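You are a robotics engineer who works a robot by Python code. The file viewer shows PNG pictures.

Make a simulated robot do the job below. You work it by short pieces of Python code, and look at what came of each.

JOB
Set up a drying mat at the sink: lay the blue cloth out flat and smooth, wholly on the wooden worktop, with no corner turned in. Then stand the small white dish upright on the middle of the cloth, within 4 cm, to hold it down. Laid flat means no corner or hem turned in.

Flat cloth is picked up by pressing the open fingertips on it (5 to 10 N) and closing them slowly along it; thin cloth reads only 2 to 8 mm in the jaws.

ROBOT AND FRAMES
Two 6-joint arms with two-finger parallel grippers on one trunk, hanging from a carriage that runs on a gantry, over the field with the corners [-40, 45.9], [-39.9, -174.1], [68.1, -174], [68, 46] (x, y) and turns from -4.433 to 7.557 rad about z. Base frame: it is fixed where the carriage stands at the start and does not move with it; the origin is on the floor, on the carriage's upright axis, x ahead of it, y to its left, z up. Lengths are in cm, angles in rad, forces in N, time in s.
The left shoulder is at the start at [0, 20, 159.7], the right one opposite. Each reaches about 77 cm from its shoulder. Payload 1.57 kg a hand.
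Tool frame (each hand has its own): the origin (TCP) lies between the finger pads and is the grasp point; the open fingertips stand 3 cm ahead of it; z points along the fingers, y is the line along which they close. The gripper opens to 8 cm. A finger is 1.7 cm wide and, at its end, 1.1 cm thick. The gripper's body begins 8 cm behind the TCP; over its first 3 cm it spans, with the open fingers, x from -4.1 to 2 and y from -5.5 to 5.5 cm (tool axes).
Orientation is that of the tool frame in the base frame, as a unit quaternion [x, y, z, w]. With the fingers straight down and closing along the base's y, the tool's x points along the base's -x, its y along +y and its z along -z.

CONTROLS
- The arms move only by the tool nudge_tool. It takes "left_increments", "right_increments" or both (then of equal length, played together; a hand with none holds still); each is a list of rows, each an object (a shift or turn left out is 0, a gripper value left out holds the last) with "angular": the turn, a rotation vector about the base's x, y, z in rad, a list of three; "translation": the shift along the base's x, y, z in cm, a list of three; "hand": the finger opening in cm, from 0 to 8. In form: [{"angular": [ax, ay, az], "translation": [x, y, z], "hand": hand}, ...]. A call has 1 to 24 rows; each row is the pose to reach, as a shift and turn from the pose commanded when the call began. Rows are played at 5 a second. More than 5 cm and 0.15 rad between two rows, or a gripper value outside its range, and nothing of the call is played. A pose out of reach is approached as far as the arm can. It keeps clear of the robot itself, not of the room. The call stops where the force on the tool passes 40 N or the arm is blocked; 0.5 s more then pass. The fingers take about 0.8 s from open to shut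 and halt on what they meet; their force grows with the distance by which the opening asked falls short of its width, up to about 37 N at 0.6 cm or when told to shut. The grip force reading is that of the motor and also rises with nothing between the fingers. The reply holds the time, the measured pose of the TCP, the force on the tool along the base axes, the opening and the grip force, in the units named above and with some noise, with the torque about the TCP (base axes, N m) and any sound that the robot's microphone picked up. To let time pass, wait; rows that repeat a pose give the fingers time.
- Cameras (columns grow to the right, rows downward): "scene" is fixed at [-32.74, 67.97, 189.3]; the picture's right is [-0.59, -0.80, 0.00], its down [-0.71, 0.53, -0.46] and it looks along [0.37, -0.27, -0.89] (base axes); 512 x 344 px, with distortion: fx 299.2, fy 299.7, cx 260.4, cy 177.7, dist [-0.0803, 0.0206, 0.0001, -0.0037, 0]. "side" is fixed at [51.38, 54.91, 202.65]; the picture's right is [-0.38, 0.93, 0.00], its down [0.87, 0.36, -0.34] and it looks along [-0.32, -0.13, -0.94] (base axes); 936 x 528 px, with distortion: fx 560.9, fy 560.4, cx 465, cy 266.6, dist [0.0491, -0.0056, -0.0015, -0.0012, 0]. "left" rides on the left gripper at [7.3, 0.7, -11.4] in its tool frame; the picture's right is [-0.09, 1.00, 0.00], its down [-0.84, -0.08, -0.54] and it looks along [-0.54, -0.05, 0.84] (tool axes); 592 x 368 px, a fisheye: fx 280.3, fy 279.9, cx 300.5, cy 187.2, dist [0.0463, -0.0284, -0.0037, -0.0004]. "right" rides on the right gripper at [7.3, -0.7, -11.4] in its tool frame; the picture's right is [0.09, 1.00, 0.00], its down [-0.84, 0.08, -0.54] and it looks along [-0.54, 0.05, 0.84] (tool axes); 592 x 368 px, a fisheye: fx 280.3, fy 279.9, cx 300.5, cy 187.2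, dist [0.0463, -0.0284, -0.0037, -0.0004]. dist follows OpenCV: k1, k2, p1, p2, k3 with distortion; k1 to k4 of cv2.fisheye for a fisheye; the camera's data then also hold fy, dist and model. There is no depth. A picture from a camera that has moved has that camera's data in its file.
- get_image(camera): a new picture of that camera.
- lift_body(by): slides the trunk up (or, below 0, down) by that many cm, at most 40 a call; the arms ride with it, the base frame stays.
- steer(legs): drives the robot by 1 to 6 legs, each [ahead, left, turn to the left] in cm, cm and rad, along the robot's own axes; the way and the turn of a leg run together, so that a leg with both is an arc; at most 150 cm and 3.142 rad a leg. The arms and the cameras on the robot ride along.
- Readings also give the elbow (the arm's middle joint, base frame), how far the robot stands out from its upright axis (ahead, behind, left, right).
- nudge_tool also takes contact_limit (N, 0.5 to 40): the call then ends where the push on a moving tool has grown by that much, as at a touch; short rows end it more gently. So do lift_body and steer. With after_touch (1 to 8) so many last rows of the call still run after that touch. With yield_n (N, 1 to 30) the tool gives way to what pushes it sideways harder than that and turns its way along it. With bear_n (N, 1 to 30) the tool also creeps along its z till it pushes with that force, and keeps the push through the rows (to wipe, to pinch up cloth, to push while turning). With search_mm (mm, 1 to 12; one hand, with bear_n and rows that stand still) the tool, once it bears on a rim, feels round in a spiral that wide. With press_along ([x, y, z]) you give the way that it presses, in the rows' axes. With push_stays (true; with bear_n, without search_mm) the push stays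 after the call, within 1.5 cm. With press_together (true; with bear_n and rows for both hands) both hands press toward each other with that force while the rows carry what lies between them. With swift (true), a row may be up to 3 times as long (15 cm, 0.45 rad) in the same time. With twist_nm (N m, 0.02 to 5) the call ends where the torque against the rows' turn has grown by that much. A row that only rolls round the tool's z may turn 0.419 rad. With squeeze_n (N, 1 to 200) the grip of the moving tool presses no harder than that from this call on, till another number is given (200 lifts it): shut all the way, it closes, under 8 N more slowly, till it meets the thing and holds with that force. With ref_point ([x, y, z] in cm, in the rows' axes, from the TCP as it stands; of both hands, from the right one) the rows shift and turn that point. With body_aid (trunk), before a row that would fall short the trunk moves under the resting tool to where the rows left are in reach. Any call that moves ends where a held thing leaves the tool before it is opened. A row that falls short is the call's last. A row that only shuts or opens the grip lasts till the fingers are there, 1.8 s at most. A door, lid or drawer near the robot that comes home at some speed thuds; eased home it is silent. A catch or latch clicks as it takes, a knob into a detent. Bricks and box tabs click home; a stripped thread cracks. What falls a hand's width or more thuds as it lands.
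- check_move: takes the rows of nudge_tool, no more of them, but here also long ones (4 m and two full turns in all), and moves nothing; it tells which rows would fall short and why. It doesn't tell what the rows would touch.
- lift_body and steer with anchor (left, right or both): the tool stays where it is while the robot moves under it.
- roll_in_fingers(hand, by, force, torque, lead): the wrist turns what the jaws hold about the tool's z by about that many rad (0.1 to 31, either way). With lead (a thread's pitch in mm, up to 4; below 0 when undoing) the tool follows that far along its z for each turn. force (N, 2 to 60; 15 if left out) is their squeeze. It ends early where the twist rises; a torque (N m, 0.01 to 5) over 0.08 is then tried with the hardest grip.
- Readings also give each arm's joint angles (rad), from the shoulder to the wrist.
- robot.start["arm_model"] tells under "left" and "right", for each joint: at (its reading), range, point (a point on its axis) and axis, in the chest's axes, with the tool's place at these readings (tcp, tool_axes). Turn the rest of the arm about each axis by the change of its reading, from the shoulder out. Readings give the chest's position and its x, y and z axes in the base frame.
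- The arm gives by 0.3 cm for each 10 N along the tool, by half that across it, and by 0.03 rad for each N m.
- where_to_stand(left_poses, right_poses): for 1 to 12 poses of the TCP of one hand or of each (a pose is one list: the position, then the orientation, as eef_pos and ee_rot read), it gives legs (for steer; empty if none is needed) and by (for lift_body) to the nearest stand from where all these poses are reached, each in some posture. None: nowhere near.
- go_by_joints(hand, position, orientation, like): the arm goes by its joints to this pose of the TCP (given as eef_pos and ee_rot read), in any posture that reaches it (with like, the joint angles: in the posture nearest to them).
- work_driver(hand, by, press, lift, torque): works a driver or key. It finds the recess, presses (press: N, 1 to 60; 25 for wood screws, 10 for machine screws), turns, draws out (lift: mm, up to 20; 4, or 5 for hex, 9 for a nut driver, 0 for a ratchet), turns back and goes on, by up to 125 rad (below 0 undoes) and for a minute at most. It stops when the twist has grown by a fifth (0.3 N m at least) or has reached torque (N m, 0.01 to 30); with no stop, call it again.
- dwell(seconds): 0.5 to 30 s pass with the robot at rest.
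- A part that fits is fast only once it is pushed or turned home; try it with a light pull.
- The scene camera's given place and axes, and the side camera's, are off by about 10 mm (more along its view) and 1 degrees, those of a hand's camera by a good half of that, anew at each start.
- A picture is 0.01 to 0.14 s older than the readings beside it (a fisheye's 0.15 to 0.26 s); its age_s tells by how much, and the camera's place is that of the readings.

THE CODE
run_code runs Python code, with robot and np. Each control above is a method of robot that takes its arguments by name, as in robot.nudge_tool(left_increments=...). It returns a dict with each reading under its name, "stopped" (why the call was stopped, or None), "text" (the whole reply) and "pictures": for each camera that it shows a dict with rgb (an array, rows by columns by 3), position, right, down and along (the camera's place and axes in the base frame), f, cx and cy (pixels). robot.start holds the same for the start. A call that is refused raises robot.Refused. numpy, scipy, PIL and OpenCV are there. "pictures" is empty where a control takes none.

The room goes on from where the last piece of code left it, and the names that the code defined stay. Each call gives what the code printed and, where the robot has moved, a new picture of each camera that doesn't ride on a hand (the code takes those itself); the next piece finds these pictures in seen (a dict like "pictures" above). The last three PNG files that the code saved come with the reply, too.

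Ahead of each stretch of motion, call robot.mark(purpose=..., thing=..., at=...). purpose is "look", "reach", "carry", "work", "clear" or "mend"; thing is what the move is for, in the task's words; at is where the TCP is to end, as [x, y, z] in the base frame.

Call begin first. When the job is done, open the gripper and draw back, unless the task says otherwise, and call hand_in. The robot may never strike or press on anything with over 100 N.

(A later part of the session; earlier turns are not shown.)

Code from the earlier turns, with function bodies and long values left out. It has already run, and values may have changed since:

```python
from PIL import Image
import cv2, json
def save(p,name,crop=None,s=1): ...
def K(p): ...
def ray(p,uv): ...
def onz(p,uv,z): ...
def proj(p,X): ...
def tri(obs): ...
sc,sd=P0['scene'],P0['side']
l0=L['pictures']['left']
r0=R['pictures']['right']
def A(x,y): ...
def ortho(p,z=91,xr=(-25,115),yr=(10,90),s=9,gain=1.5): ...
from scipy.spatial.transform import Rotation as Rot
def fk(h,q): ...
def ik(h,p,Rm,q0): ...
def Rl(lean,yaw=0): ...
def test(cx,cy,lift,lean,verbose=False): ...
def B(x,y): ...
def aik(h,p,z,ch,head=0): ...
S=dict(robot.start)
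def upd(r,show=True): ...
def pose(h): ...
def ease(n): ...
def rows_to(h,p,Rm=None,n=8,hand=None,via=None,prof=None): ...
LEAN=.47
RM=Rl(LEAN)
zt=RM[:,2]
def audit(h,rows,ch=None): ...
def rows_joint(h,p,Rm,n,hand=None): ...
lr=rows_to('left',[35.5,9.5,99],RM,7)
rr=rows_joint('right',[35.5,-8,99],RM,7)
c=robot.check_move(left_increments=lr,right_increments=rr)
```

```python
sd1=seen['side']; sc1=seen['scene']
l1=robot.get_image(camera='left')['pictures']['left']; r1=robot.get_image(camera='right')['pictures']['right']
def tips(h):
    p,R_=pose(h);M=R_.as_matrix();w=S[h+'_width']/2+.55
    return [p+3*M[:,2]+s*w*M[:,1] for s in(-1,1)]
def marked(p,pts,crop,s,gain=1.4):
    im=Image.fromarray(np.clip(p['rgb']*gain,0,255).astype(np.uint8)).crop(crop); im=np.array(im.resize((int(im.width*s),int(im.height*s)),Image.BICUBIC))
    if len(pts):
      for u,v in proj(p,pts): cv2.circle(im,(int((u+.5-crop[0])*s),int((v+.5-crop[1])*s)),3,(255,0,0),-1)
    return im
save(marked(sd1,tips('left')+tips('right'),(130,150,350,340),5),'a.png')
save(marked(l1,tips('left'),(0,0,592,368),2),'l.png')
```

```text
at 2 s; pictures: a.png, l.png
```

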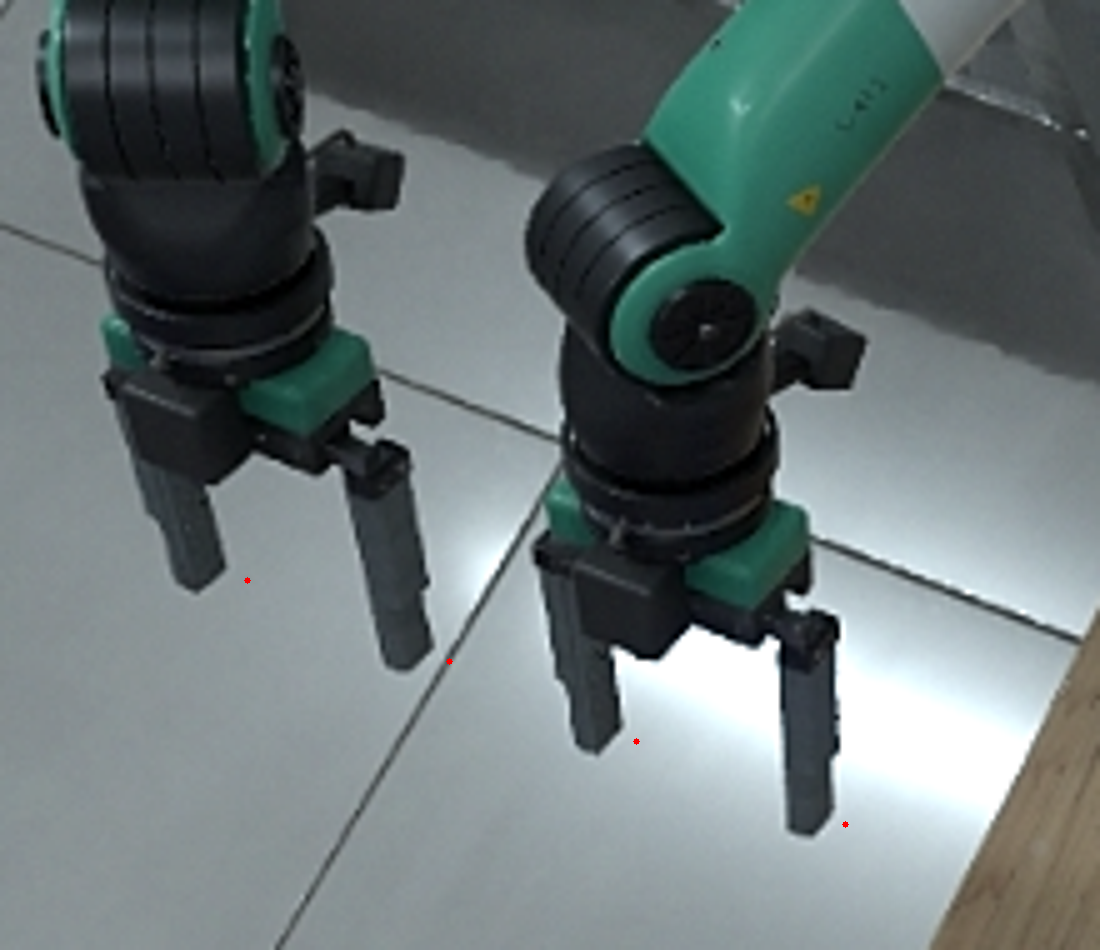

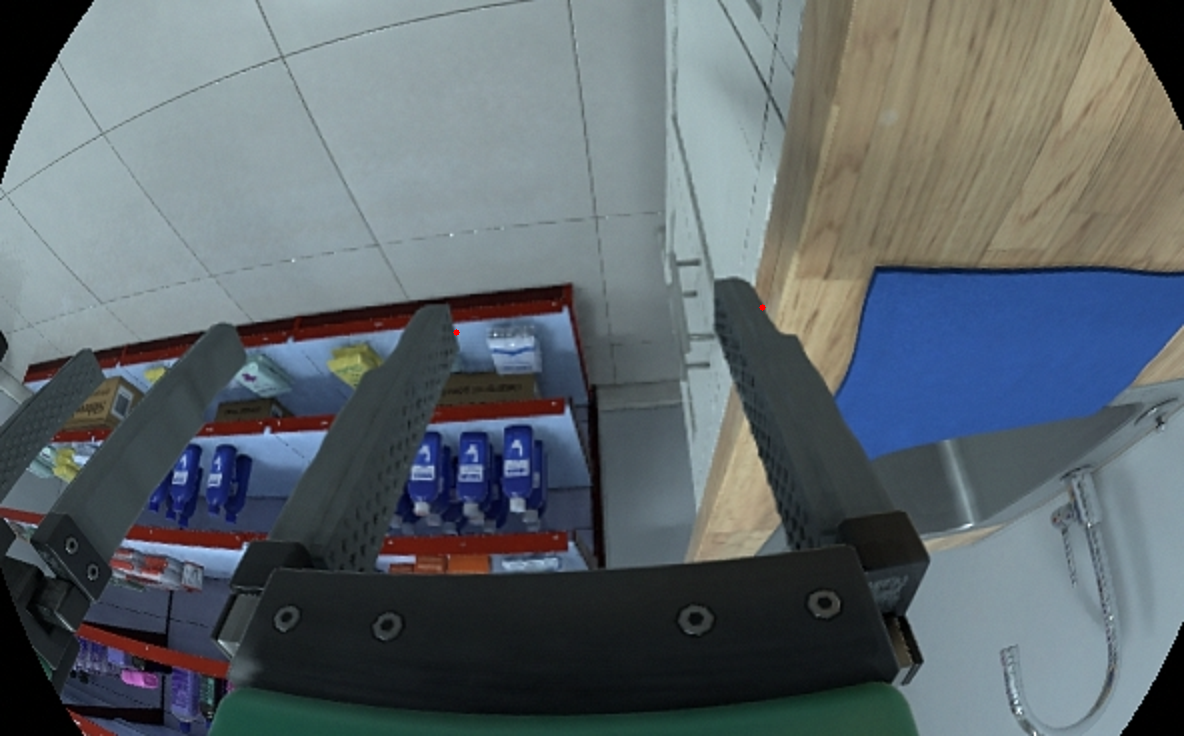

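```python
robot.mark(purpose='reach',thing='blue cloth',at=[43.1,46.5,99])
upd(robot.steer(legs=[[7.5,37,0]]))
def hands(show=True):
    l=robot.get_image(camera='left')['pictures']['left']; r=robot.get_image(camera='right')['pictures']['right']
    if show: save(l,'l.png',None,2);save(r,'r.png',None,2)
    return l,r
l2,r2=hands()
```

```text
t: 4.4
left_eef_pos: [42.84, 46.52, 99.19]
left_ee_rot: [0.0, 0.972, 0.0, 0.235]
left_force: [0.9, -0.5, 0.0]
left_torque: [0.02, -0.02, 0.0]
left_width: 8.0
left_finger_force: 0.1
left_joint angles: [-0.394, 0.093, 0.0, 1.152, -0.244, -0.817, 0.525]
left_elbow: [12.8, 54.6, 130.18]
right_eef_pos: [42.66, 28.9, 98.86]
right_ee_rot: [-0.001, 0.973, 0.001, 0.232]
right_force: [0.4, 0.3, 0.0]
right_torque: [-0.02, -0.03, -0.01]
right_width: 7.99
right_finger_force: 0.1
right_joint angles: [-0.436, 0.115, 0.0, 1.112, -0.262, -0.813, 0.574]
right_elbow: [13.36, 20.04, 130.24]
trunk travel left (down, up): [-59.6, 4.0]
robot x, y, heading: [7.26, 37.23, -0.005]
stands out: [37.7, 9.4, 28.2, 28.4]
chest position: [7.39, 37.07, 159.66]
chest axes: [[1.0, -0.0016, 0.0001], [0.0016, 1.0, -0.0001], [-0.0001, 0.0001, 1.0]]
at 4 s; pictures: scene, side, l.png, r.png
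```

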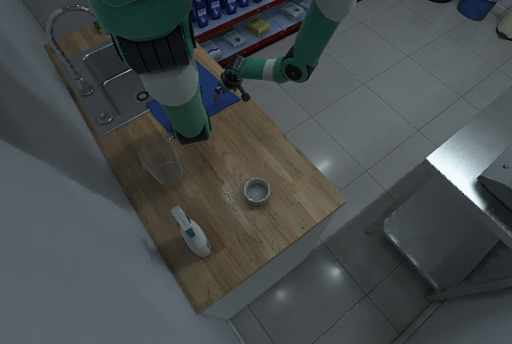

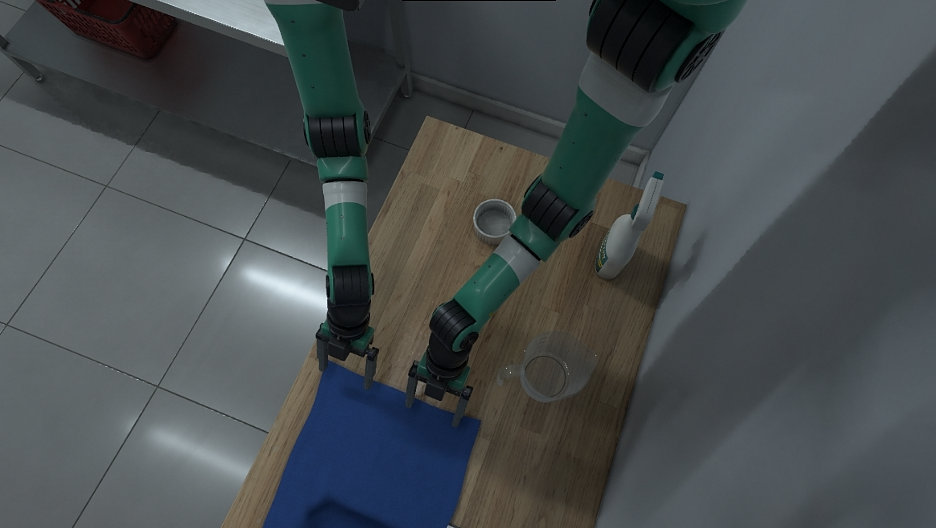

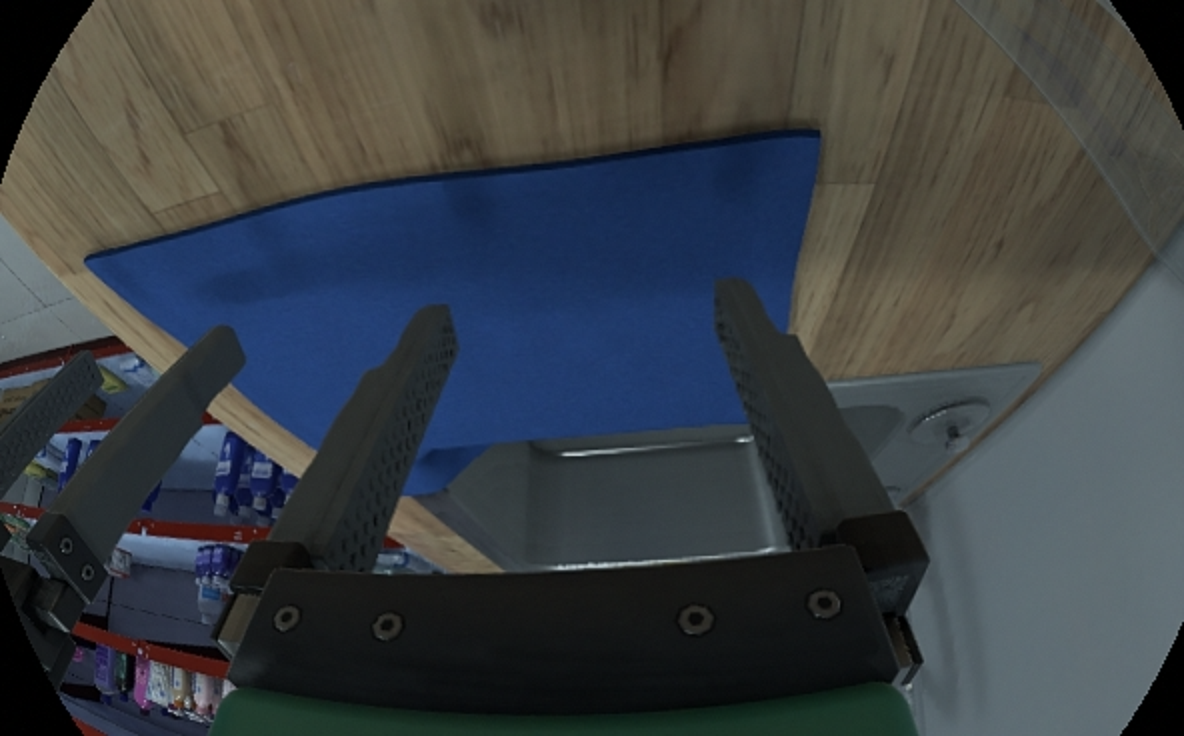

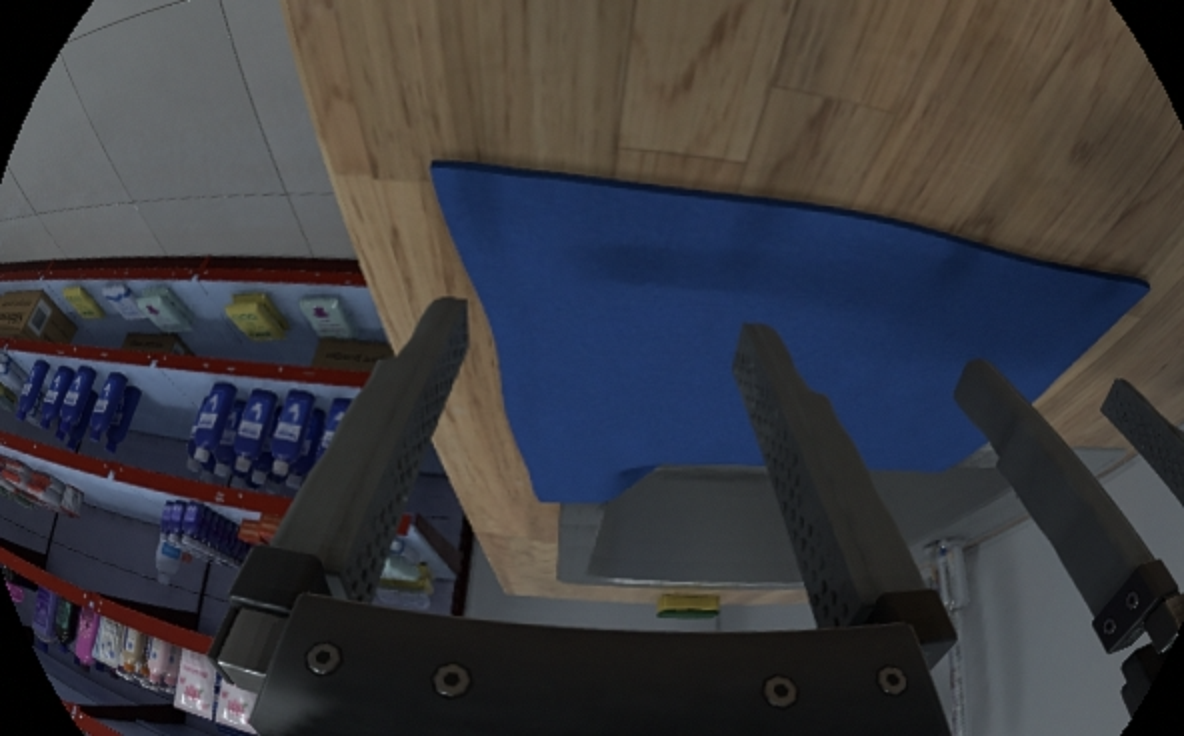

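```python
cA=[(l0,(658/2,305/2)),(l1,(875/2,268/2)),(l2,(85/2,260/2)),(r0,(981/2,457/2)),(r2,(432/2,165/2))]
cB=[(l0,(1135/2,286/2)),(l2,(820/2,135/2)),(r2,(1150/2,288/2))]
print(tri(cA),tri(cB)); print('left only',tri(cA[:3]),tri(cB[:2]),'right only',tri(cA[3:]))
print('plank mark',tri([(l2,(219/2,194/2)),(r2,(745/2,162/2)),(l0,(858/2,278/2))]))
save(np.hstack([ortho(l2,91.2,(30,90),(12,66),11),ortho(r2,91.2,(30,90),(12,66),11)]),'a.png')
```

```text
(array([42.71, 22.49, 90.96]), [0.4, 0.83, 0.15, 0.83, 0.59]) (array([41.72, 53.79, 91.92]), [0.61, 0.16, 0.71])
left only (array([42.81, 21.99, 90.55]), [0.22, 0.19, 0.1]) (array([42.16, 54.12, 91.09]), [0.02, 0.02]) right only (array([42.64, 23.11, 91.53]), [0.05, 0.05])
plank mark (array([41.62, 32.69, 90.86]), [0.18, 0.6, 0.5])
at 4 s; pictures: a.png
```

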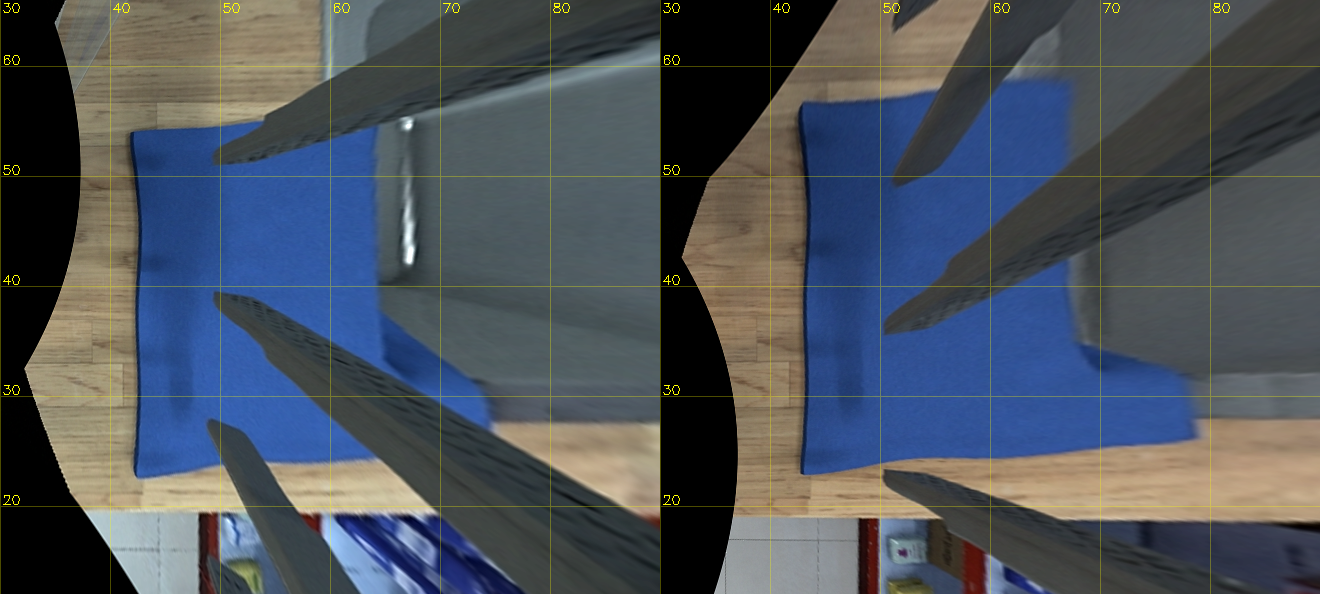

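```python
lr=rows_to('left',[44.2,47.3,94.7],RM,6); rr=rows_to('right',[44.2,30,94.7],RM,6)
print(robot.check_move(left_increments=lr,right_increments=rr)['text'][:200])
robot.mark(purpose='reach',thing='blue cloth',at=[44.2,47.3,94.3])
r=upd(robot.nudge_tool(left_increments=lr,right_increments=rr,contact_limit=4))
l3,r3=hands()
```

```text
every row is in reach
t: 7.0
left_eef_pos: [44.17, 47.36, 94.56]
left_ee_rot: [-0.001, 0.972, 0.001, 0.235]
left_force: [-0.9, 0.4, -0.1]
left_torque: [0.04, -0.02, -0.03]
left_width: 8.0
left_finger_force: 0.2
left_joint angles: [-0.353, 0.281, 0.0, 0.639, -0.342, -0.496, 0.62]
left_elbow: [18.39, 53.13, 131.58]
right_eef_pos: [44.1, 29.95, 94.83]
right_ee_rot: [-0.001, 0.973, 0.001, 0.232]
right_force: [-0.3, -0.1, 0.1]
right_torque: [0.01, 0.0, 0.01]
right_width: 7.99
right_finger_force: 0.1
right_joint angles: [-0.45, 0.36, 0.0, 0.511, -0.435, -0.48, 0.794]
right_elbow: [19.82, 23.12, 132.54]
left joints allow a turn about the tool's z of: [3.491, -2.269]
right joints allow a turn about the tool's z of: [2.094, -3.84]
trunk travel left (down, up): [-59.6, 4.0]
robot x, y, heading: [7.27, 37.28, -0.005]
stands out: [39.0, 9.4, 28.1, 28.4]
chest position: [7.25, 37.21, 159.58]
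chest axes: [[1.0, -0.0015, 0.0], [0.0015, 1.0, 0.0], [0.0, 0.0, 1.0]]
at 7 s; pictures: scene, side, l.png, r.png
```

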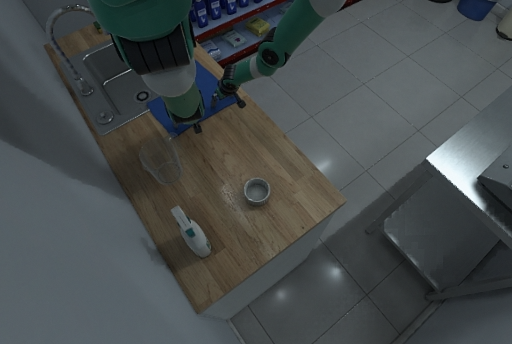

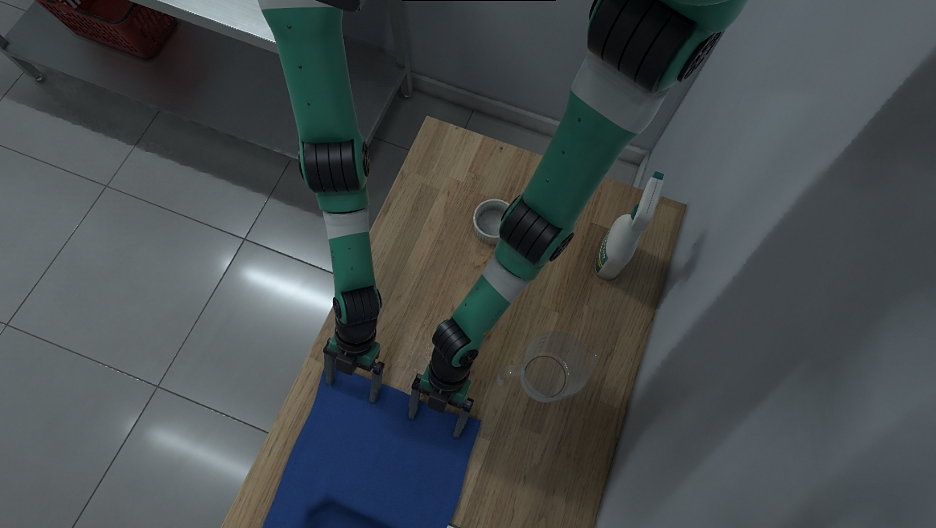

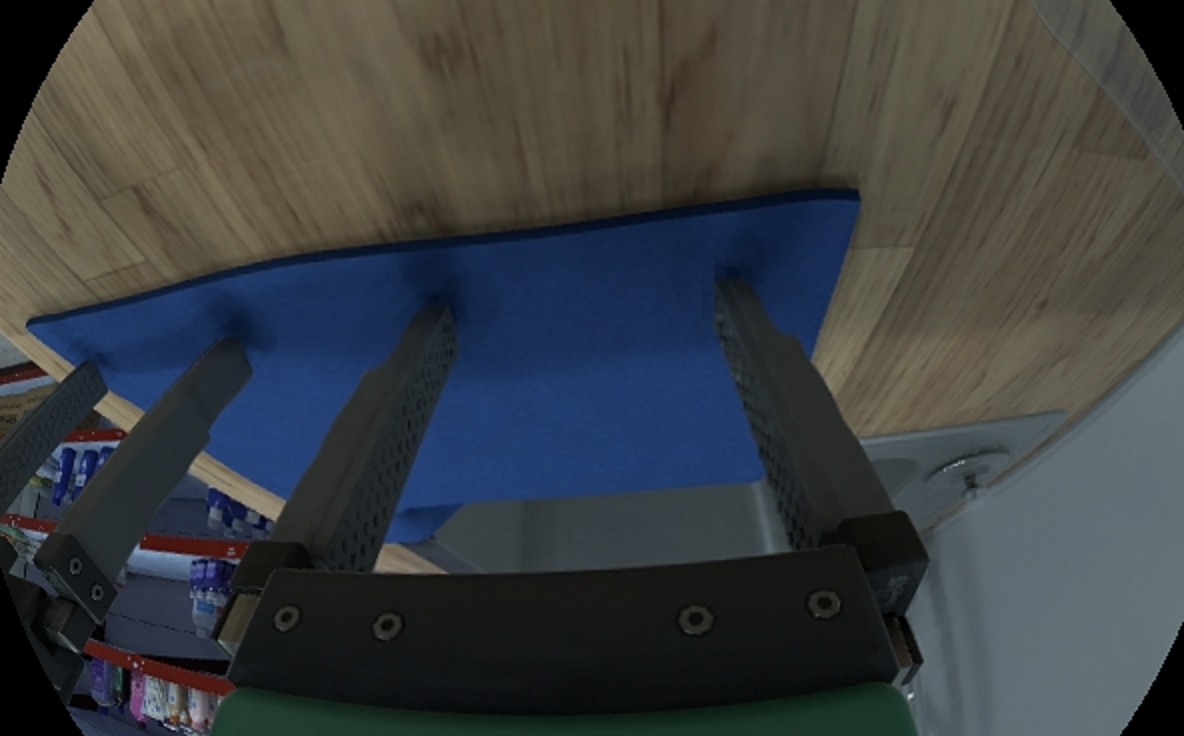

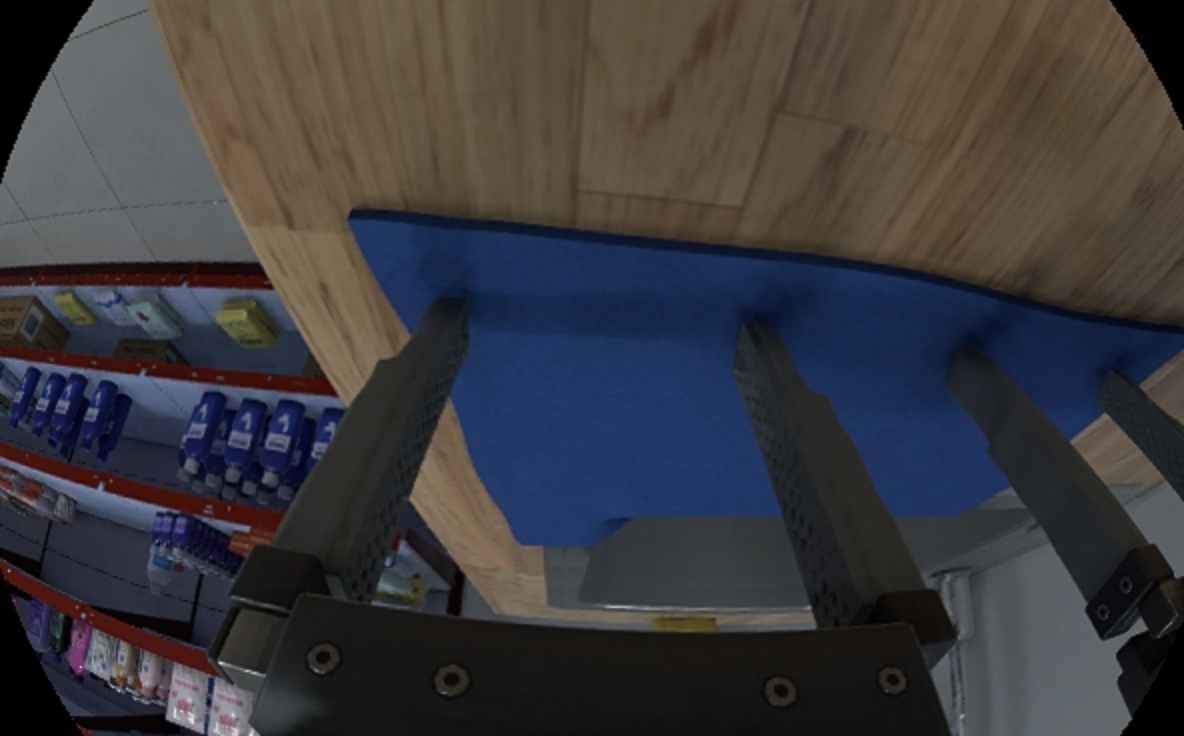

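```python
D=np.array([-21.,-1.3,0])
full=[{'translation':(D*s).tolist()} for s in np.linspace(.1,1,10)]
print(robot.check_move(left_increments=full,right_increments=full)['text'][:300])
rows=[{'translation':[0,0,0]}]*4+[{'translation':(D/3*s).tolist()} for s in ease(8)]
robot.mark(purpose='work',thing='blue cloth',at=[23.2,46,94.1])
r=upd(robot.nudge_tool(left_increments=rows,right_increments=rows,bear_n=5,press_along=[0,0,-1]))
l4,r4=hands()
```

```text
every row is in reach
t: 9.8
left_eef_pos: [37.49, 46.78, 94.41]
left_ee_rot: [0.0, 0.971, 0.001, 0.238]
left_force: [1.2, 0.2, 4.4]
left_torque: [0.04, -0.1, -0.02]
left_width: 8.0
left_finger_force: 0.1
left_joint angles: [-0.478, 0.019, 0.0, 1.0, -0.377, -0.62, 0.744]
left_elbow: [10.96, 55.63, 129.73]
right_eef_pos: [37.46, 29.69, 94.21]
right_ee_rot: [0.0, 0.972, 0.001, 0.236]
right_force: [1.9, 0.2, 5.0]
right_torque: [-0.07, -0.09, -0.01]
right_width: 7.99
right_finger_force: 0.1
right_joint angles: [-0.562, 0.065, 0.0, 0.944, -0.415, -0.641, 0.85]
right_elbow: [11.74, 20.32, 129.68]
left joints allow a turn about the tool's z of: [3.665, -2.269]
right joints allow a turn about the tool's z of: [2.094, -3.84]
trunk travel left (down, up): [-59.6, 4.0]
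robot x, y, heading: [7.27, 37.28, -0.005]
stands out: [32.3, 9.4, 28.5, 28.7]
chest position: [7.3, 37.21, 159.59]
chest axes: [[1.0, -0.0015, 0.0007], [0.0015, 1.0, 0.0], [-0.0007, 0.0, 1.0]]
at 10 s; pictures: scene, side, l.png, r.png
```

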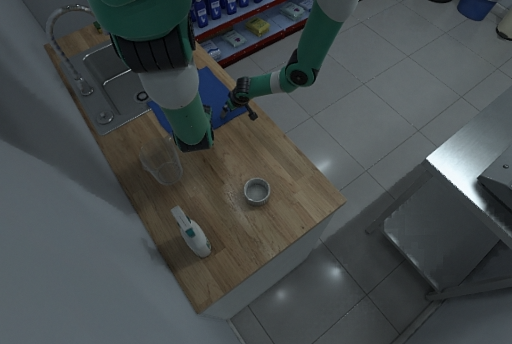

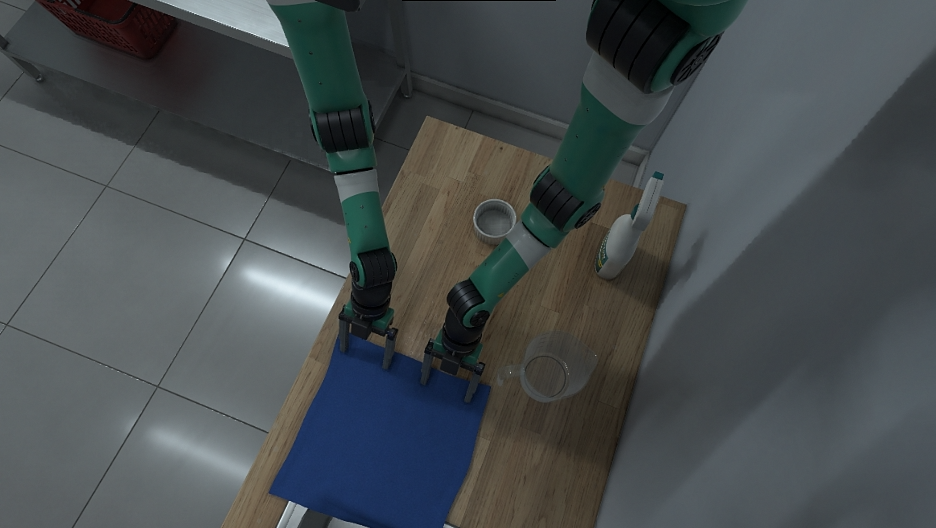

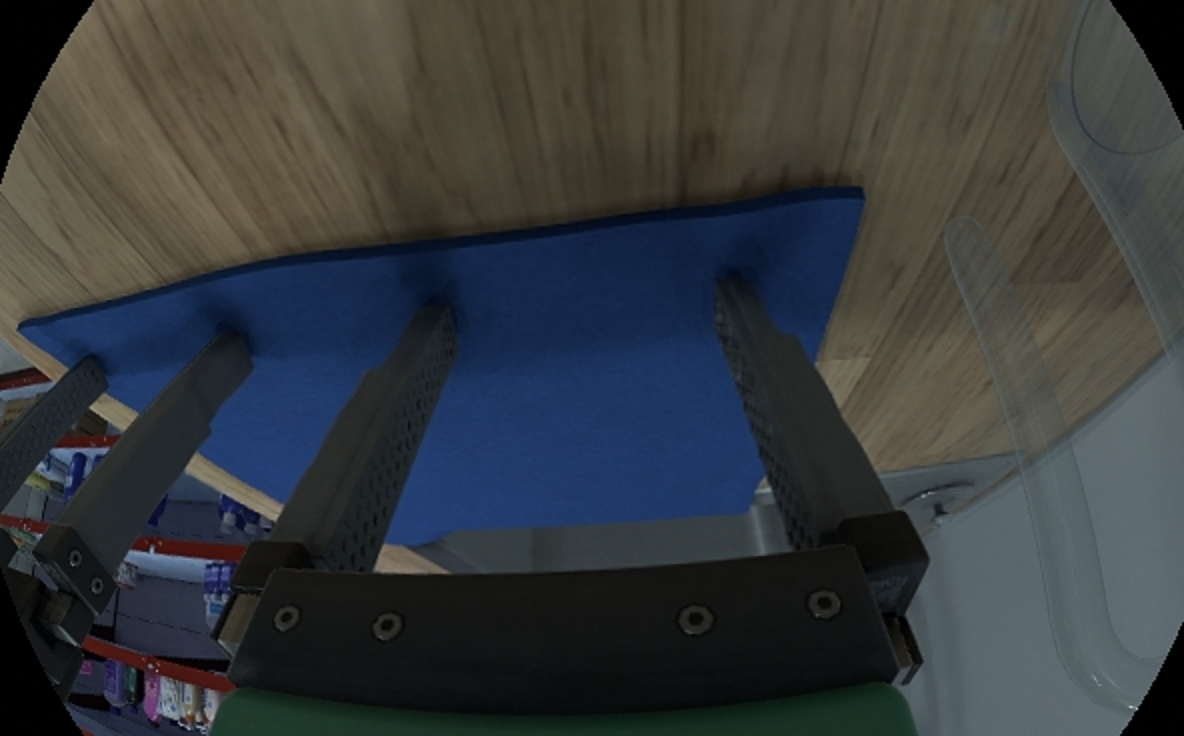

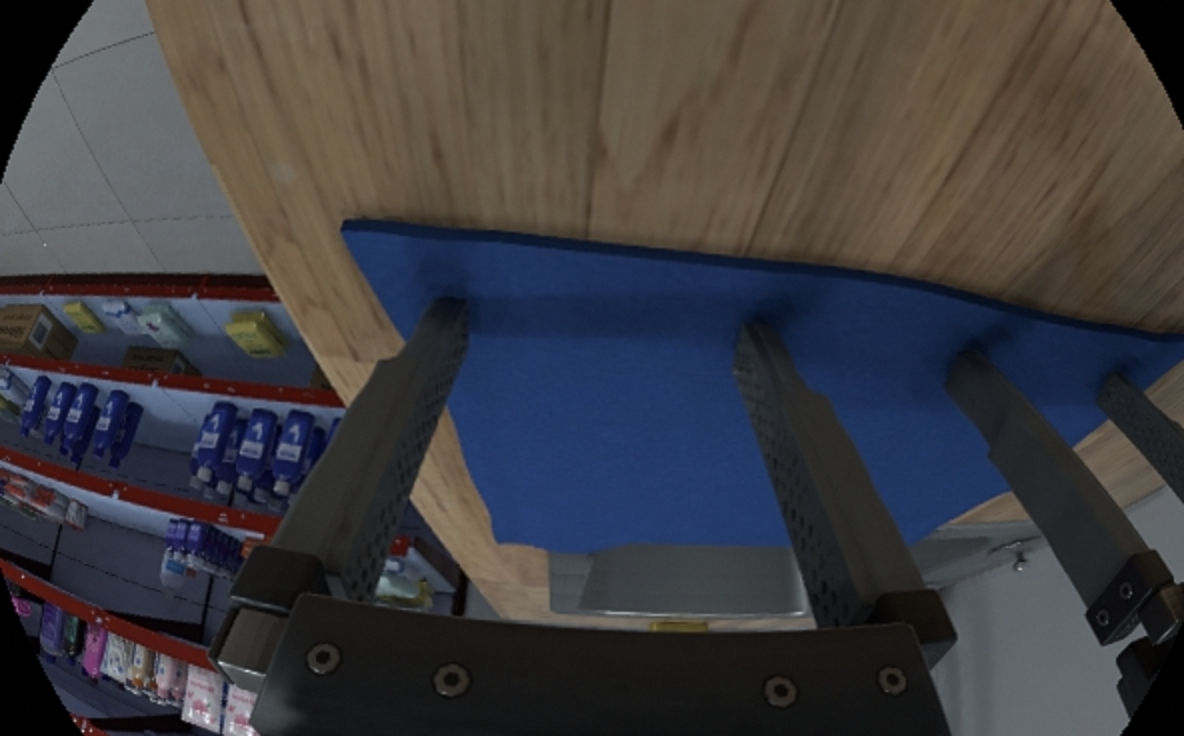

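```python
save(ortho(seen['side'],91.1,(-5,80),(10,75),13),'a.png')
```

```text
at 10 s; pictures: a.png
```

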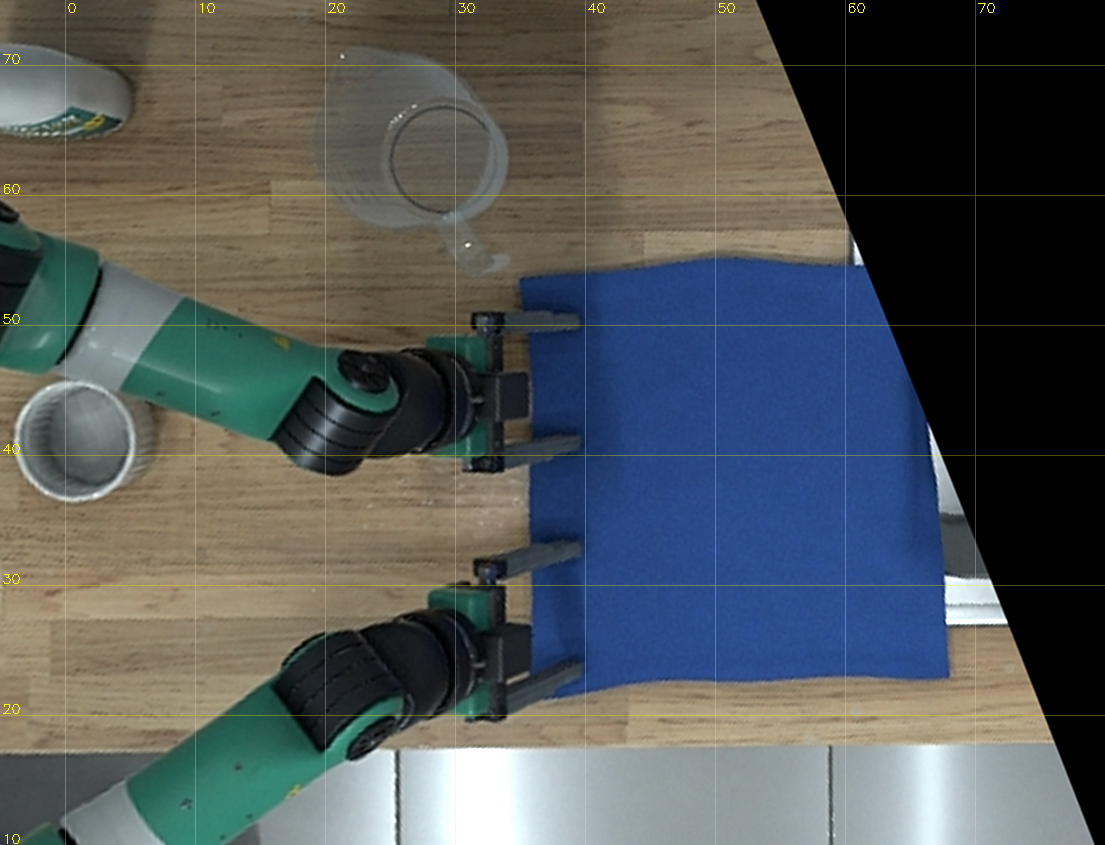

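```python
D=np.array([-13.5,-.3,0])
rows=[{'translation':(D*s).tolist()} for s in ease(15)]
robot.mark(purpose='work',thing='blue cloth',at=[23.8,46.5,94.3])
r=upd(robot.nudge_tool(left_increments=rows,right_increments=rows,bear_n=5,press_along=[0,0,-1]))
l5,r5=hands()
save(ortho(robot.get_image(camera='side')['pictures']['side'],91.1,(-5,80),(10,75),13),'a.png')
```

```text
t: 13.3
left_eef_pos: [23.79, 46.52, 94.3]
left_ee_rot: [0.0, 0.972, 0.0, 0.235]
left_force: [2.3, 0.4, 6.5]
left_torque: [0.04, -0.08, -0.01]
left_width: 8.0
left_finger_force: 0.1
left_joint angles: [-1.04, -0.302, 0.0, 1.306, -0.56, -0.834, 1.389]
left_elbow: [4.35, 62.07, 129.71]
right_eef_pos: [23.76, 29.43, 94.36]
right_ee_rot: [0.0, 0.972, 0.001, 0.236]
right_force: [1.5, 0.8, 4.3]
right_torque: [-0.02, -0.07, -0.01]
right_width: 7.99
right_finger_force: 0.0
right_joint angles: [-1.098, -0.262, 0.0, 1.279, -0.56, -0.867, 1.431]
right_elbow: [5.23, 12.89, 129.25]
left joints allow a turn about the tool's z of: [4.363, -1.571]
right joints allow a turn about the tool's z of: [1.571, -4.363]
trunk travel left (down, up): [-59.6, 4.0]
robot x, y, heading: [7.27, 37.28, -0.005]
stands out: [26.0, 9.6, 32.4, 31.4]
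chest position: [7.29, 37.21, 159.58]
chest axes: [[1.0, -0.0015, 0.0005], [0.0015, 1.0, 0.0001], [-0.0005, -0.0001, 1.0]]
at 13 s; pictures: scene, side, l.png, r.png, a.png
```

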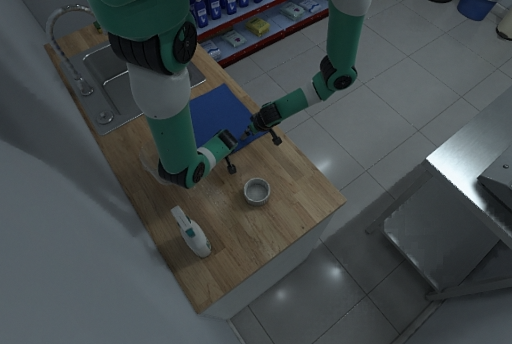

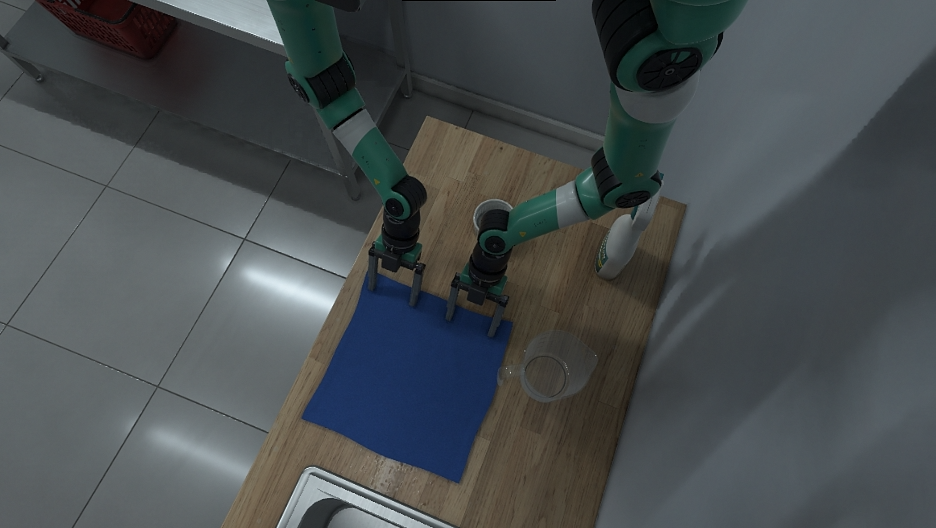

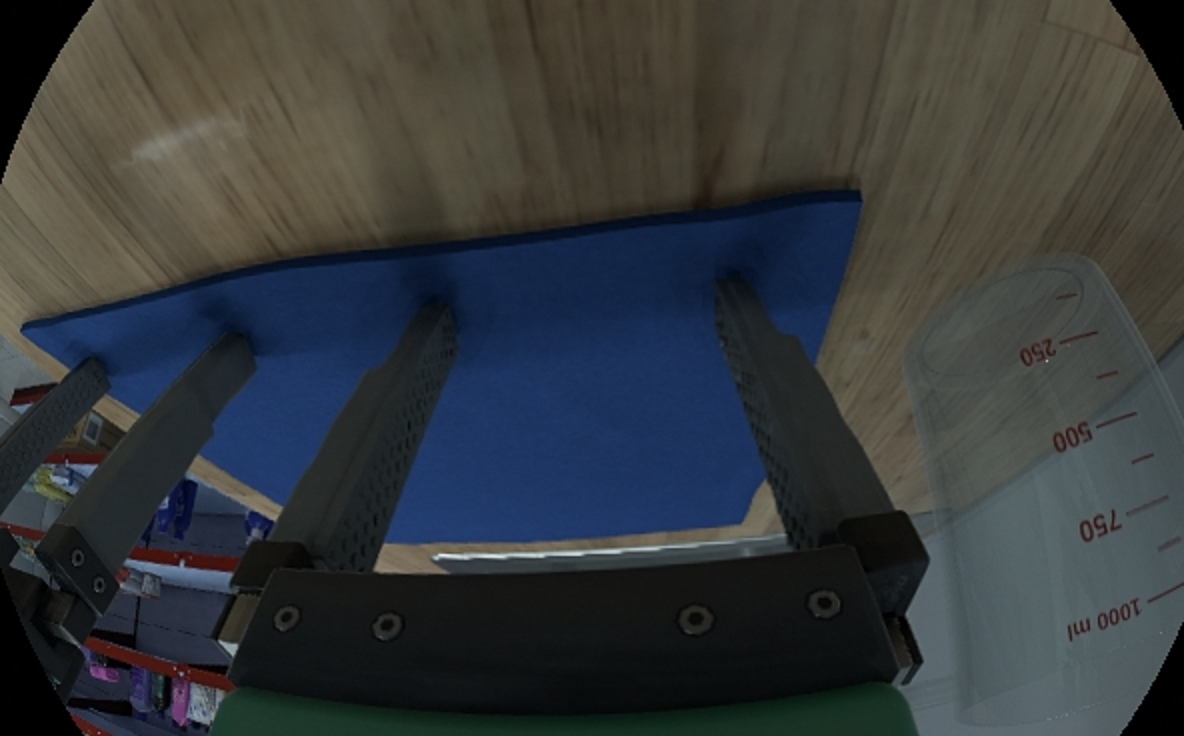

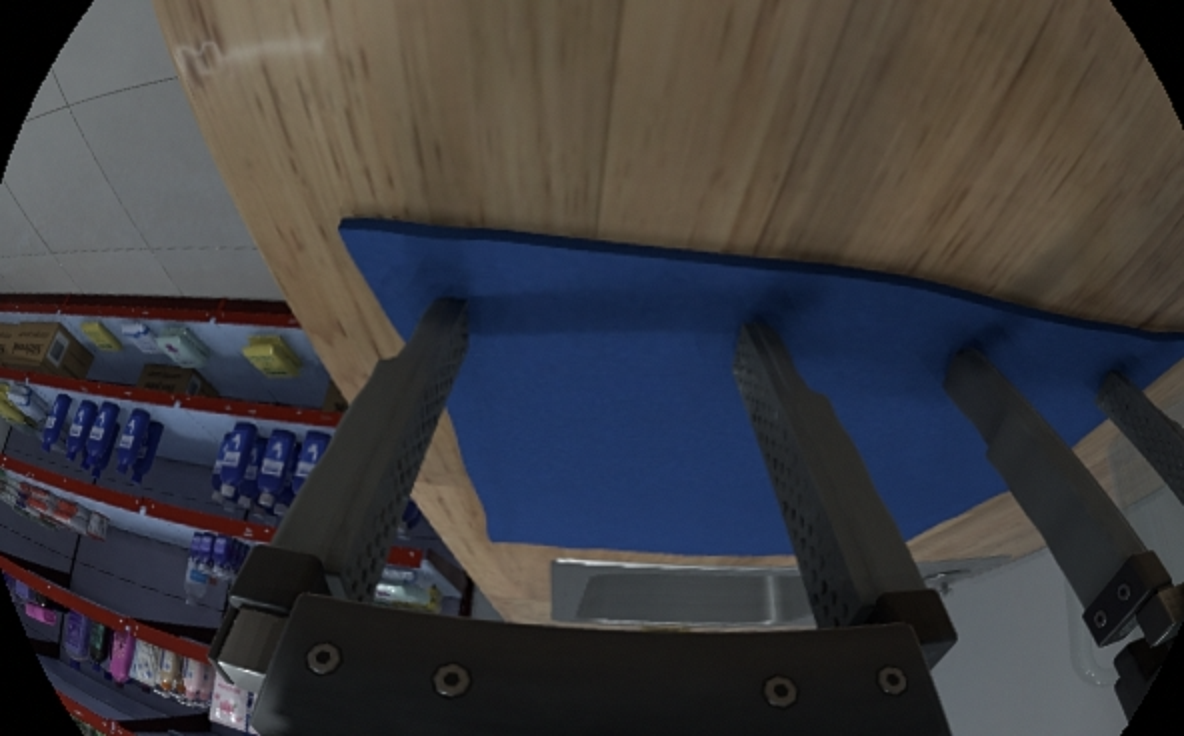

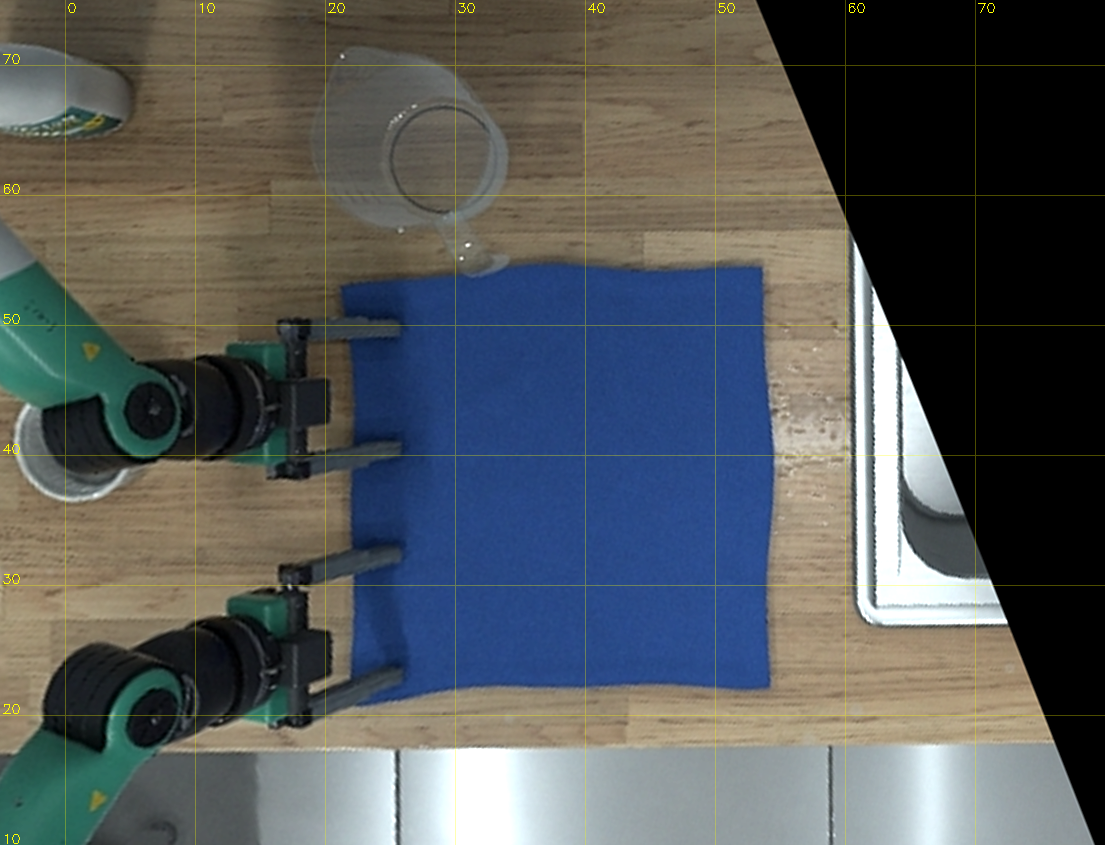

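```python
def sm(t,a=0,b=1):
    u=np.clip((t-a)/(b-a),0,1); return .5-.5*np.cos(np.pi*u)
def mkrows(h,poses,hand=None):
    p0,R0=pose(h); out=[]
    for i,(p,Rm) in enumerate(poses):
        r={'translation':[float(v) for v in np.array(p)-p0],'angular':[float(v) for v in (Rot.from_matrix(Rm)*R0.inv()).as_rotvec()]}
        if hand is not None: r['hand']=float(hand[i])
        out.append(r)
    return out
def steps(rows):
    T=np.array([[0,0,0]]+[r['translation'] for r in rows]);Q=Rot.from_rotvec([[0,0,0]]+[r['angular'] for r in rows])
    return np.linalg.norm(np.diff(T,axis=0),axis=1).max().round(2),(Q[1:]*Q[:-1].inv()).magnitude().max().round(3)
def cloud(p,Rm,w=8):
    pts=[(0,s*(w/2+.55),z,1) for s in(-1,1) for z in (2.5,0,-3,-6)]+[(-1,y,z,3) for y in(-2.8,0,2.8) for z in(-10,-12)]+[(0,0,z,4) for z in(-15,-19,-22.5)]+[(7.3,0,-11.4,2.5)]
    pts=np.array(pts); return p+pts[:,:3]@Rm.T,pts[:,3]
def gap(a,b): return (np.linalg.norm(a[0][:,None]-b[0][None],axis=2)-a[1][:,None]-b[1][None]).min()
def jug_gap(a):
    d=np.maximum(np.hypot(a[0][:,0]-29.2,a[0][:,1]-64.3)-7.2,0); dz=np.maximum(a[0][:,2]-108.5,0)
    d2=np.hypot(a[0][:,0]-34,a[0][:,1]-56.5)-1.2
    return min((np.hypot(d,dz)-a[1]).min(),(np.hypot(np.maximum(d2,0),dz)-a[1]).min())
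# dish rim from the fixed cameras' first pictures
print('rim',tri([(sc,A(759,665)),(sd,(495,218))]))
N=18; pl,_=pose('left'); pr,_=pose('right'); PL=[];PR=[];HR=[]
for i in range(1,N+1):
    t=i/N
    PL.append((pl+np.array([5.5*sm(t,0.03,.65),7*sm(t,.3,.8),20.5*sm(t,0,.62)]),Rl(.475+.55*sm(t,0,.55))))
    s=sm(t,.08,1)
    PR.append((np.array([pr[0]+(7.3-pr[0])*s,pr[1]+(41.5-pr[1])*s,pr[2]+2*sm(t,0,.2)+4.3*sm(t,.15,.8)]),Rl(.475+.1*sm(t,0,.25)-.075*sm(t,.55,1),np.pi/2*sm(t,.03,1))))
    HR.append(8-3.8*sm(t,.3,.9))
ch=np.array(S['chest position'])
for a,b,w in zip(PL,PR,HR):
    print(a[0],np.round(aik('left',a[0],a[1][:,2],ch),2)[:4],b[0],np.round(aik('right',b[0],b[1][:,2],ch),2)[:4],'gap',gap(cloud(*a),cloud(*b,w)).round(1),'jug',jug_gap(cloud(*a)).round(1))
lr=mkrows('left',PL);rr=mkrows('right',PR,HR);print(steps(lr),steps(rr))
print(robot.check_move(left_increments=lr,right_increments=rr)['text'][:400])
```

```text
rim (array([ 3.  , 42.49, 95.7 ]), [0.64, 0.64])
[23.81 46.52 94.7 ] [-1.06 -0.31  1.33  0.85] [23.76 29.43 94.72] [ 1.12 -0.27  1.31  0.89] gap 5.5 jug 5.7
[24.02 46.52 95.88] [-1.1  -0.34  1.39  0.89] [23.71 29.46 95.53] [ 1.15 -0.3   1.35  0.91] gap 5.6 jug 5.6
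[24.42 46.52 97.74] [-1.16 -0.37  1.47  0.96] [23.4  29.69 96.23] [ 1.21 -0.33  1.39  0.91] gap 5.7 jug 5.5
[ 24.99  46.52 100.14] [-1.23 -0.4   1.56  1.04] [22.81 30.13 96.49] [ 1.27 -0.35  1.4   0.9 ] gap 6.0 jug 5.3
[ 25.69  46.52 102.88] [-1.3  -0.44  1.65  1.13] [21.95 30.75 96.76] [ 1.31 -0.37  1.43  0.88] gap 6.7 jug 5.2
[ 26.45  46.6  105.76] [-1.35 -0.46  1.73  1.21] [20.87 31.55 97.15] [ 1.37 -0.4   1.46  0.85] gap 7.7 jug 5.0
[ 27.21  47.05 108.54] [-1.37 -0.5   1.82  1.26] [19.59 32.49 97.64] [ 1.43 -0.42  1.5   0.83] gap 9.0 jug 4.5
[ 27.93  47.87 111.01] [-1.36 -0.54  1.9   1.28] [18.17 33.53 98.19] [ 1.48 -0.45  1.54  0.8 ] gap 9.8 jug 3.7
[ 28.53  48.94 112.96] [-1.32 -0.59  1.97  1.26] [16.65 34.64 98.77] [ 1.53 -0.46  1.58  0.77] gap 11.1 jug 3.6
[ 28.98  50.14 114.26] [-1.23 -0.63  2.03  1.2 ] [15.09 35.79 99.33] [ 1.56 -0.48  1.61  0.74] gap 12.5 jug 4.0
[ 29.24  51.33 114.79] [-1.14 -0.67  2.07  1.11] [13.55 36.92 99.82] [ 1.58 -0.48  1.64  0.71] gap 13.6 jug 4.2
[ 29.29  52.36 114.8 ] [-1.05 -0.7   2.08  1.03] [ 12.08  37.99 100.23] [ 1.58 -0.47  1.66  0.7 ] gap 14.3 jug 4.0
[ 29.29  53.11 114.8 ] [-0.97 -0.72  2.08  0.95] [ 10.73  38.98 100.51] [ 1.57 -0.46  1.68  0.7 ] gap 14.5 jug 4.0
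[ 29.29  53.49 114.8 ] [-0.93 -0.73  2.08  0.91] [  9.56  39.84 100.65] [ 1.57 -0.44  1.68  0.72] gap 13.9 jug 4.0
[ 29.29  53.52 114.8 ] [-0.92 -0.73  2.08  0.91] [  8.6   40.55 100.66] [ 1.57 -0.42  1.68  0.74] gap 13.1 jug 4.0
[ 29.29  53.52 114.8 ] [-0.92 -0.73  2.08  0.91] [  7.89  41.07 100.66] [ 1.57 -0.4   1.67  0.76] gap 12.5 jug 4.0
[ 29.29  53.52 114.8 ] [-0.92 -0.73  2.08  0.91] [  7.45  41.39 100.66] [ 1.57 -0.39  1.67  0.78] gap 12.1 jug 4.0
[ 29.29  53.52 114.8 ] [-0.92 -0.73  2.08  0.91] [  7.3   41.5  100.66] [ 1.57 -0.38  1.67  0.79] gap 12.0 jug 4.0
(np.float64(2.97), np.float64(0.086)) (np.float64(2.01), np.float64(0.141))
left hand would fall short: row 4, 5, 6, 7, 8, 9, 10, 11, 12 (row 4: joint 5 at its end (1 is at the shoulder); short by 1.8 cm and 0.052 rad; another posture of the arm reaches the last pose; with body_aid the robot looks for a place from which the rows are in reach)
at 13 s; pictures: scene, side
```

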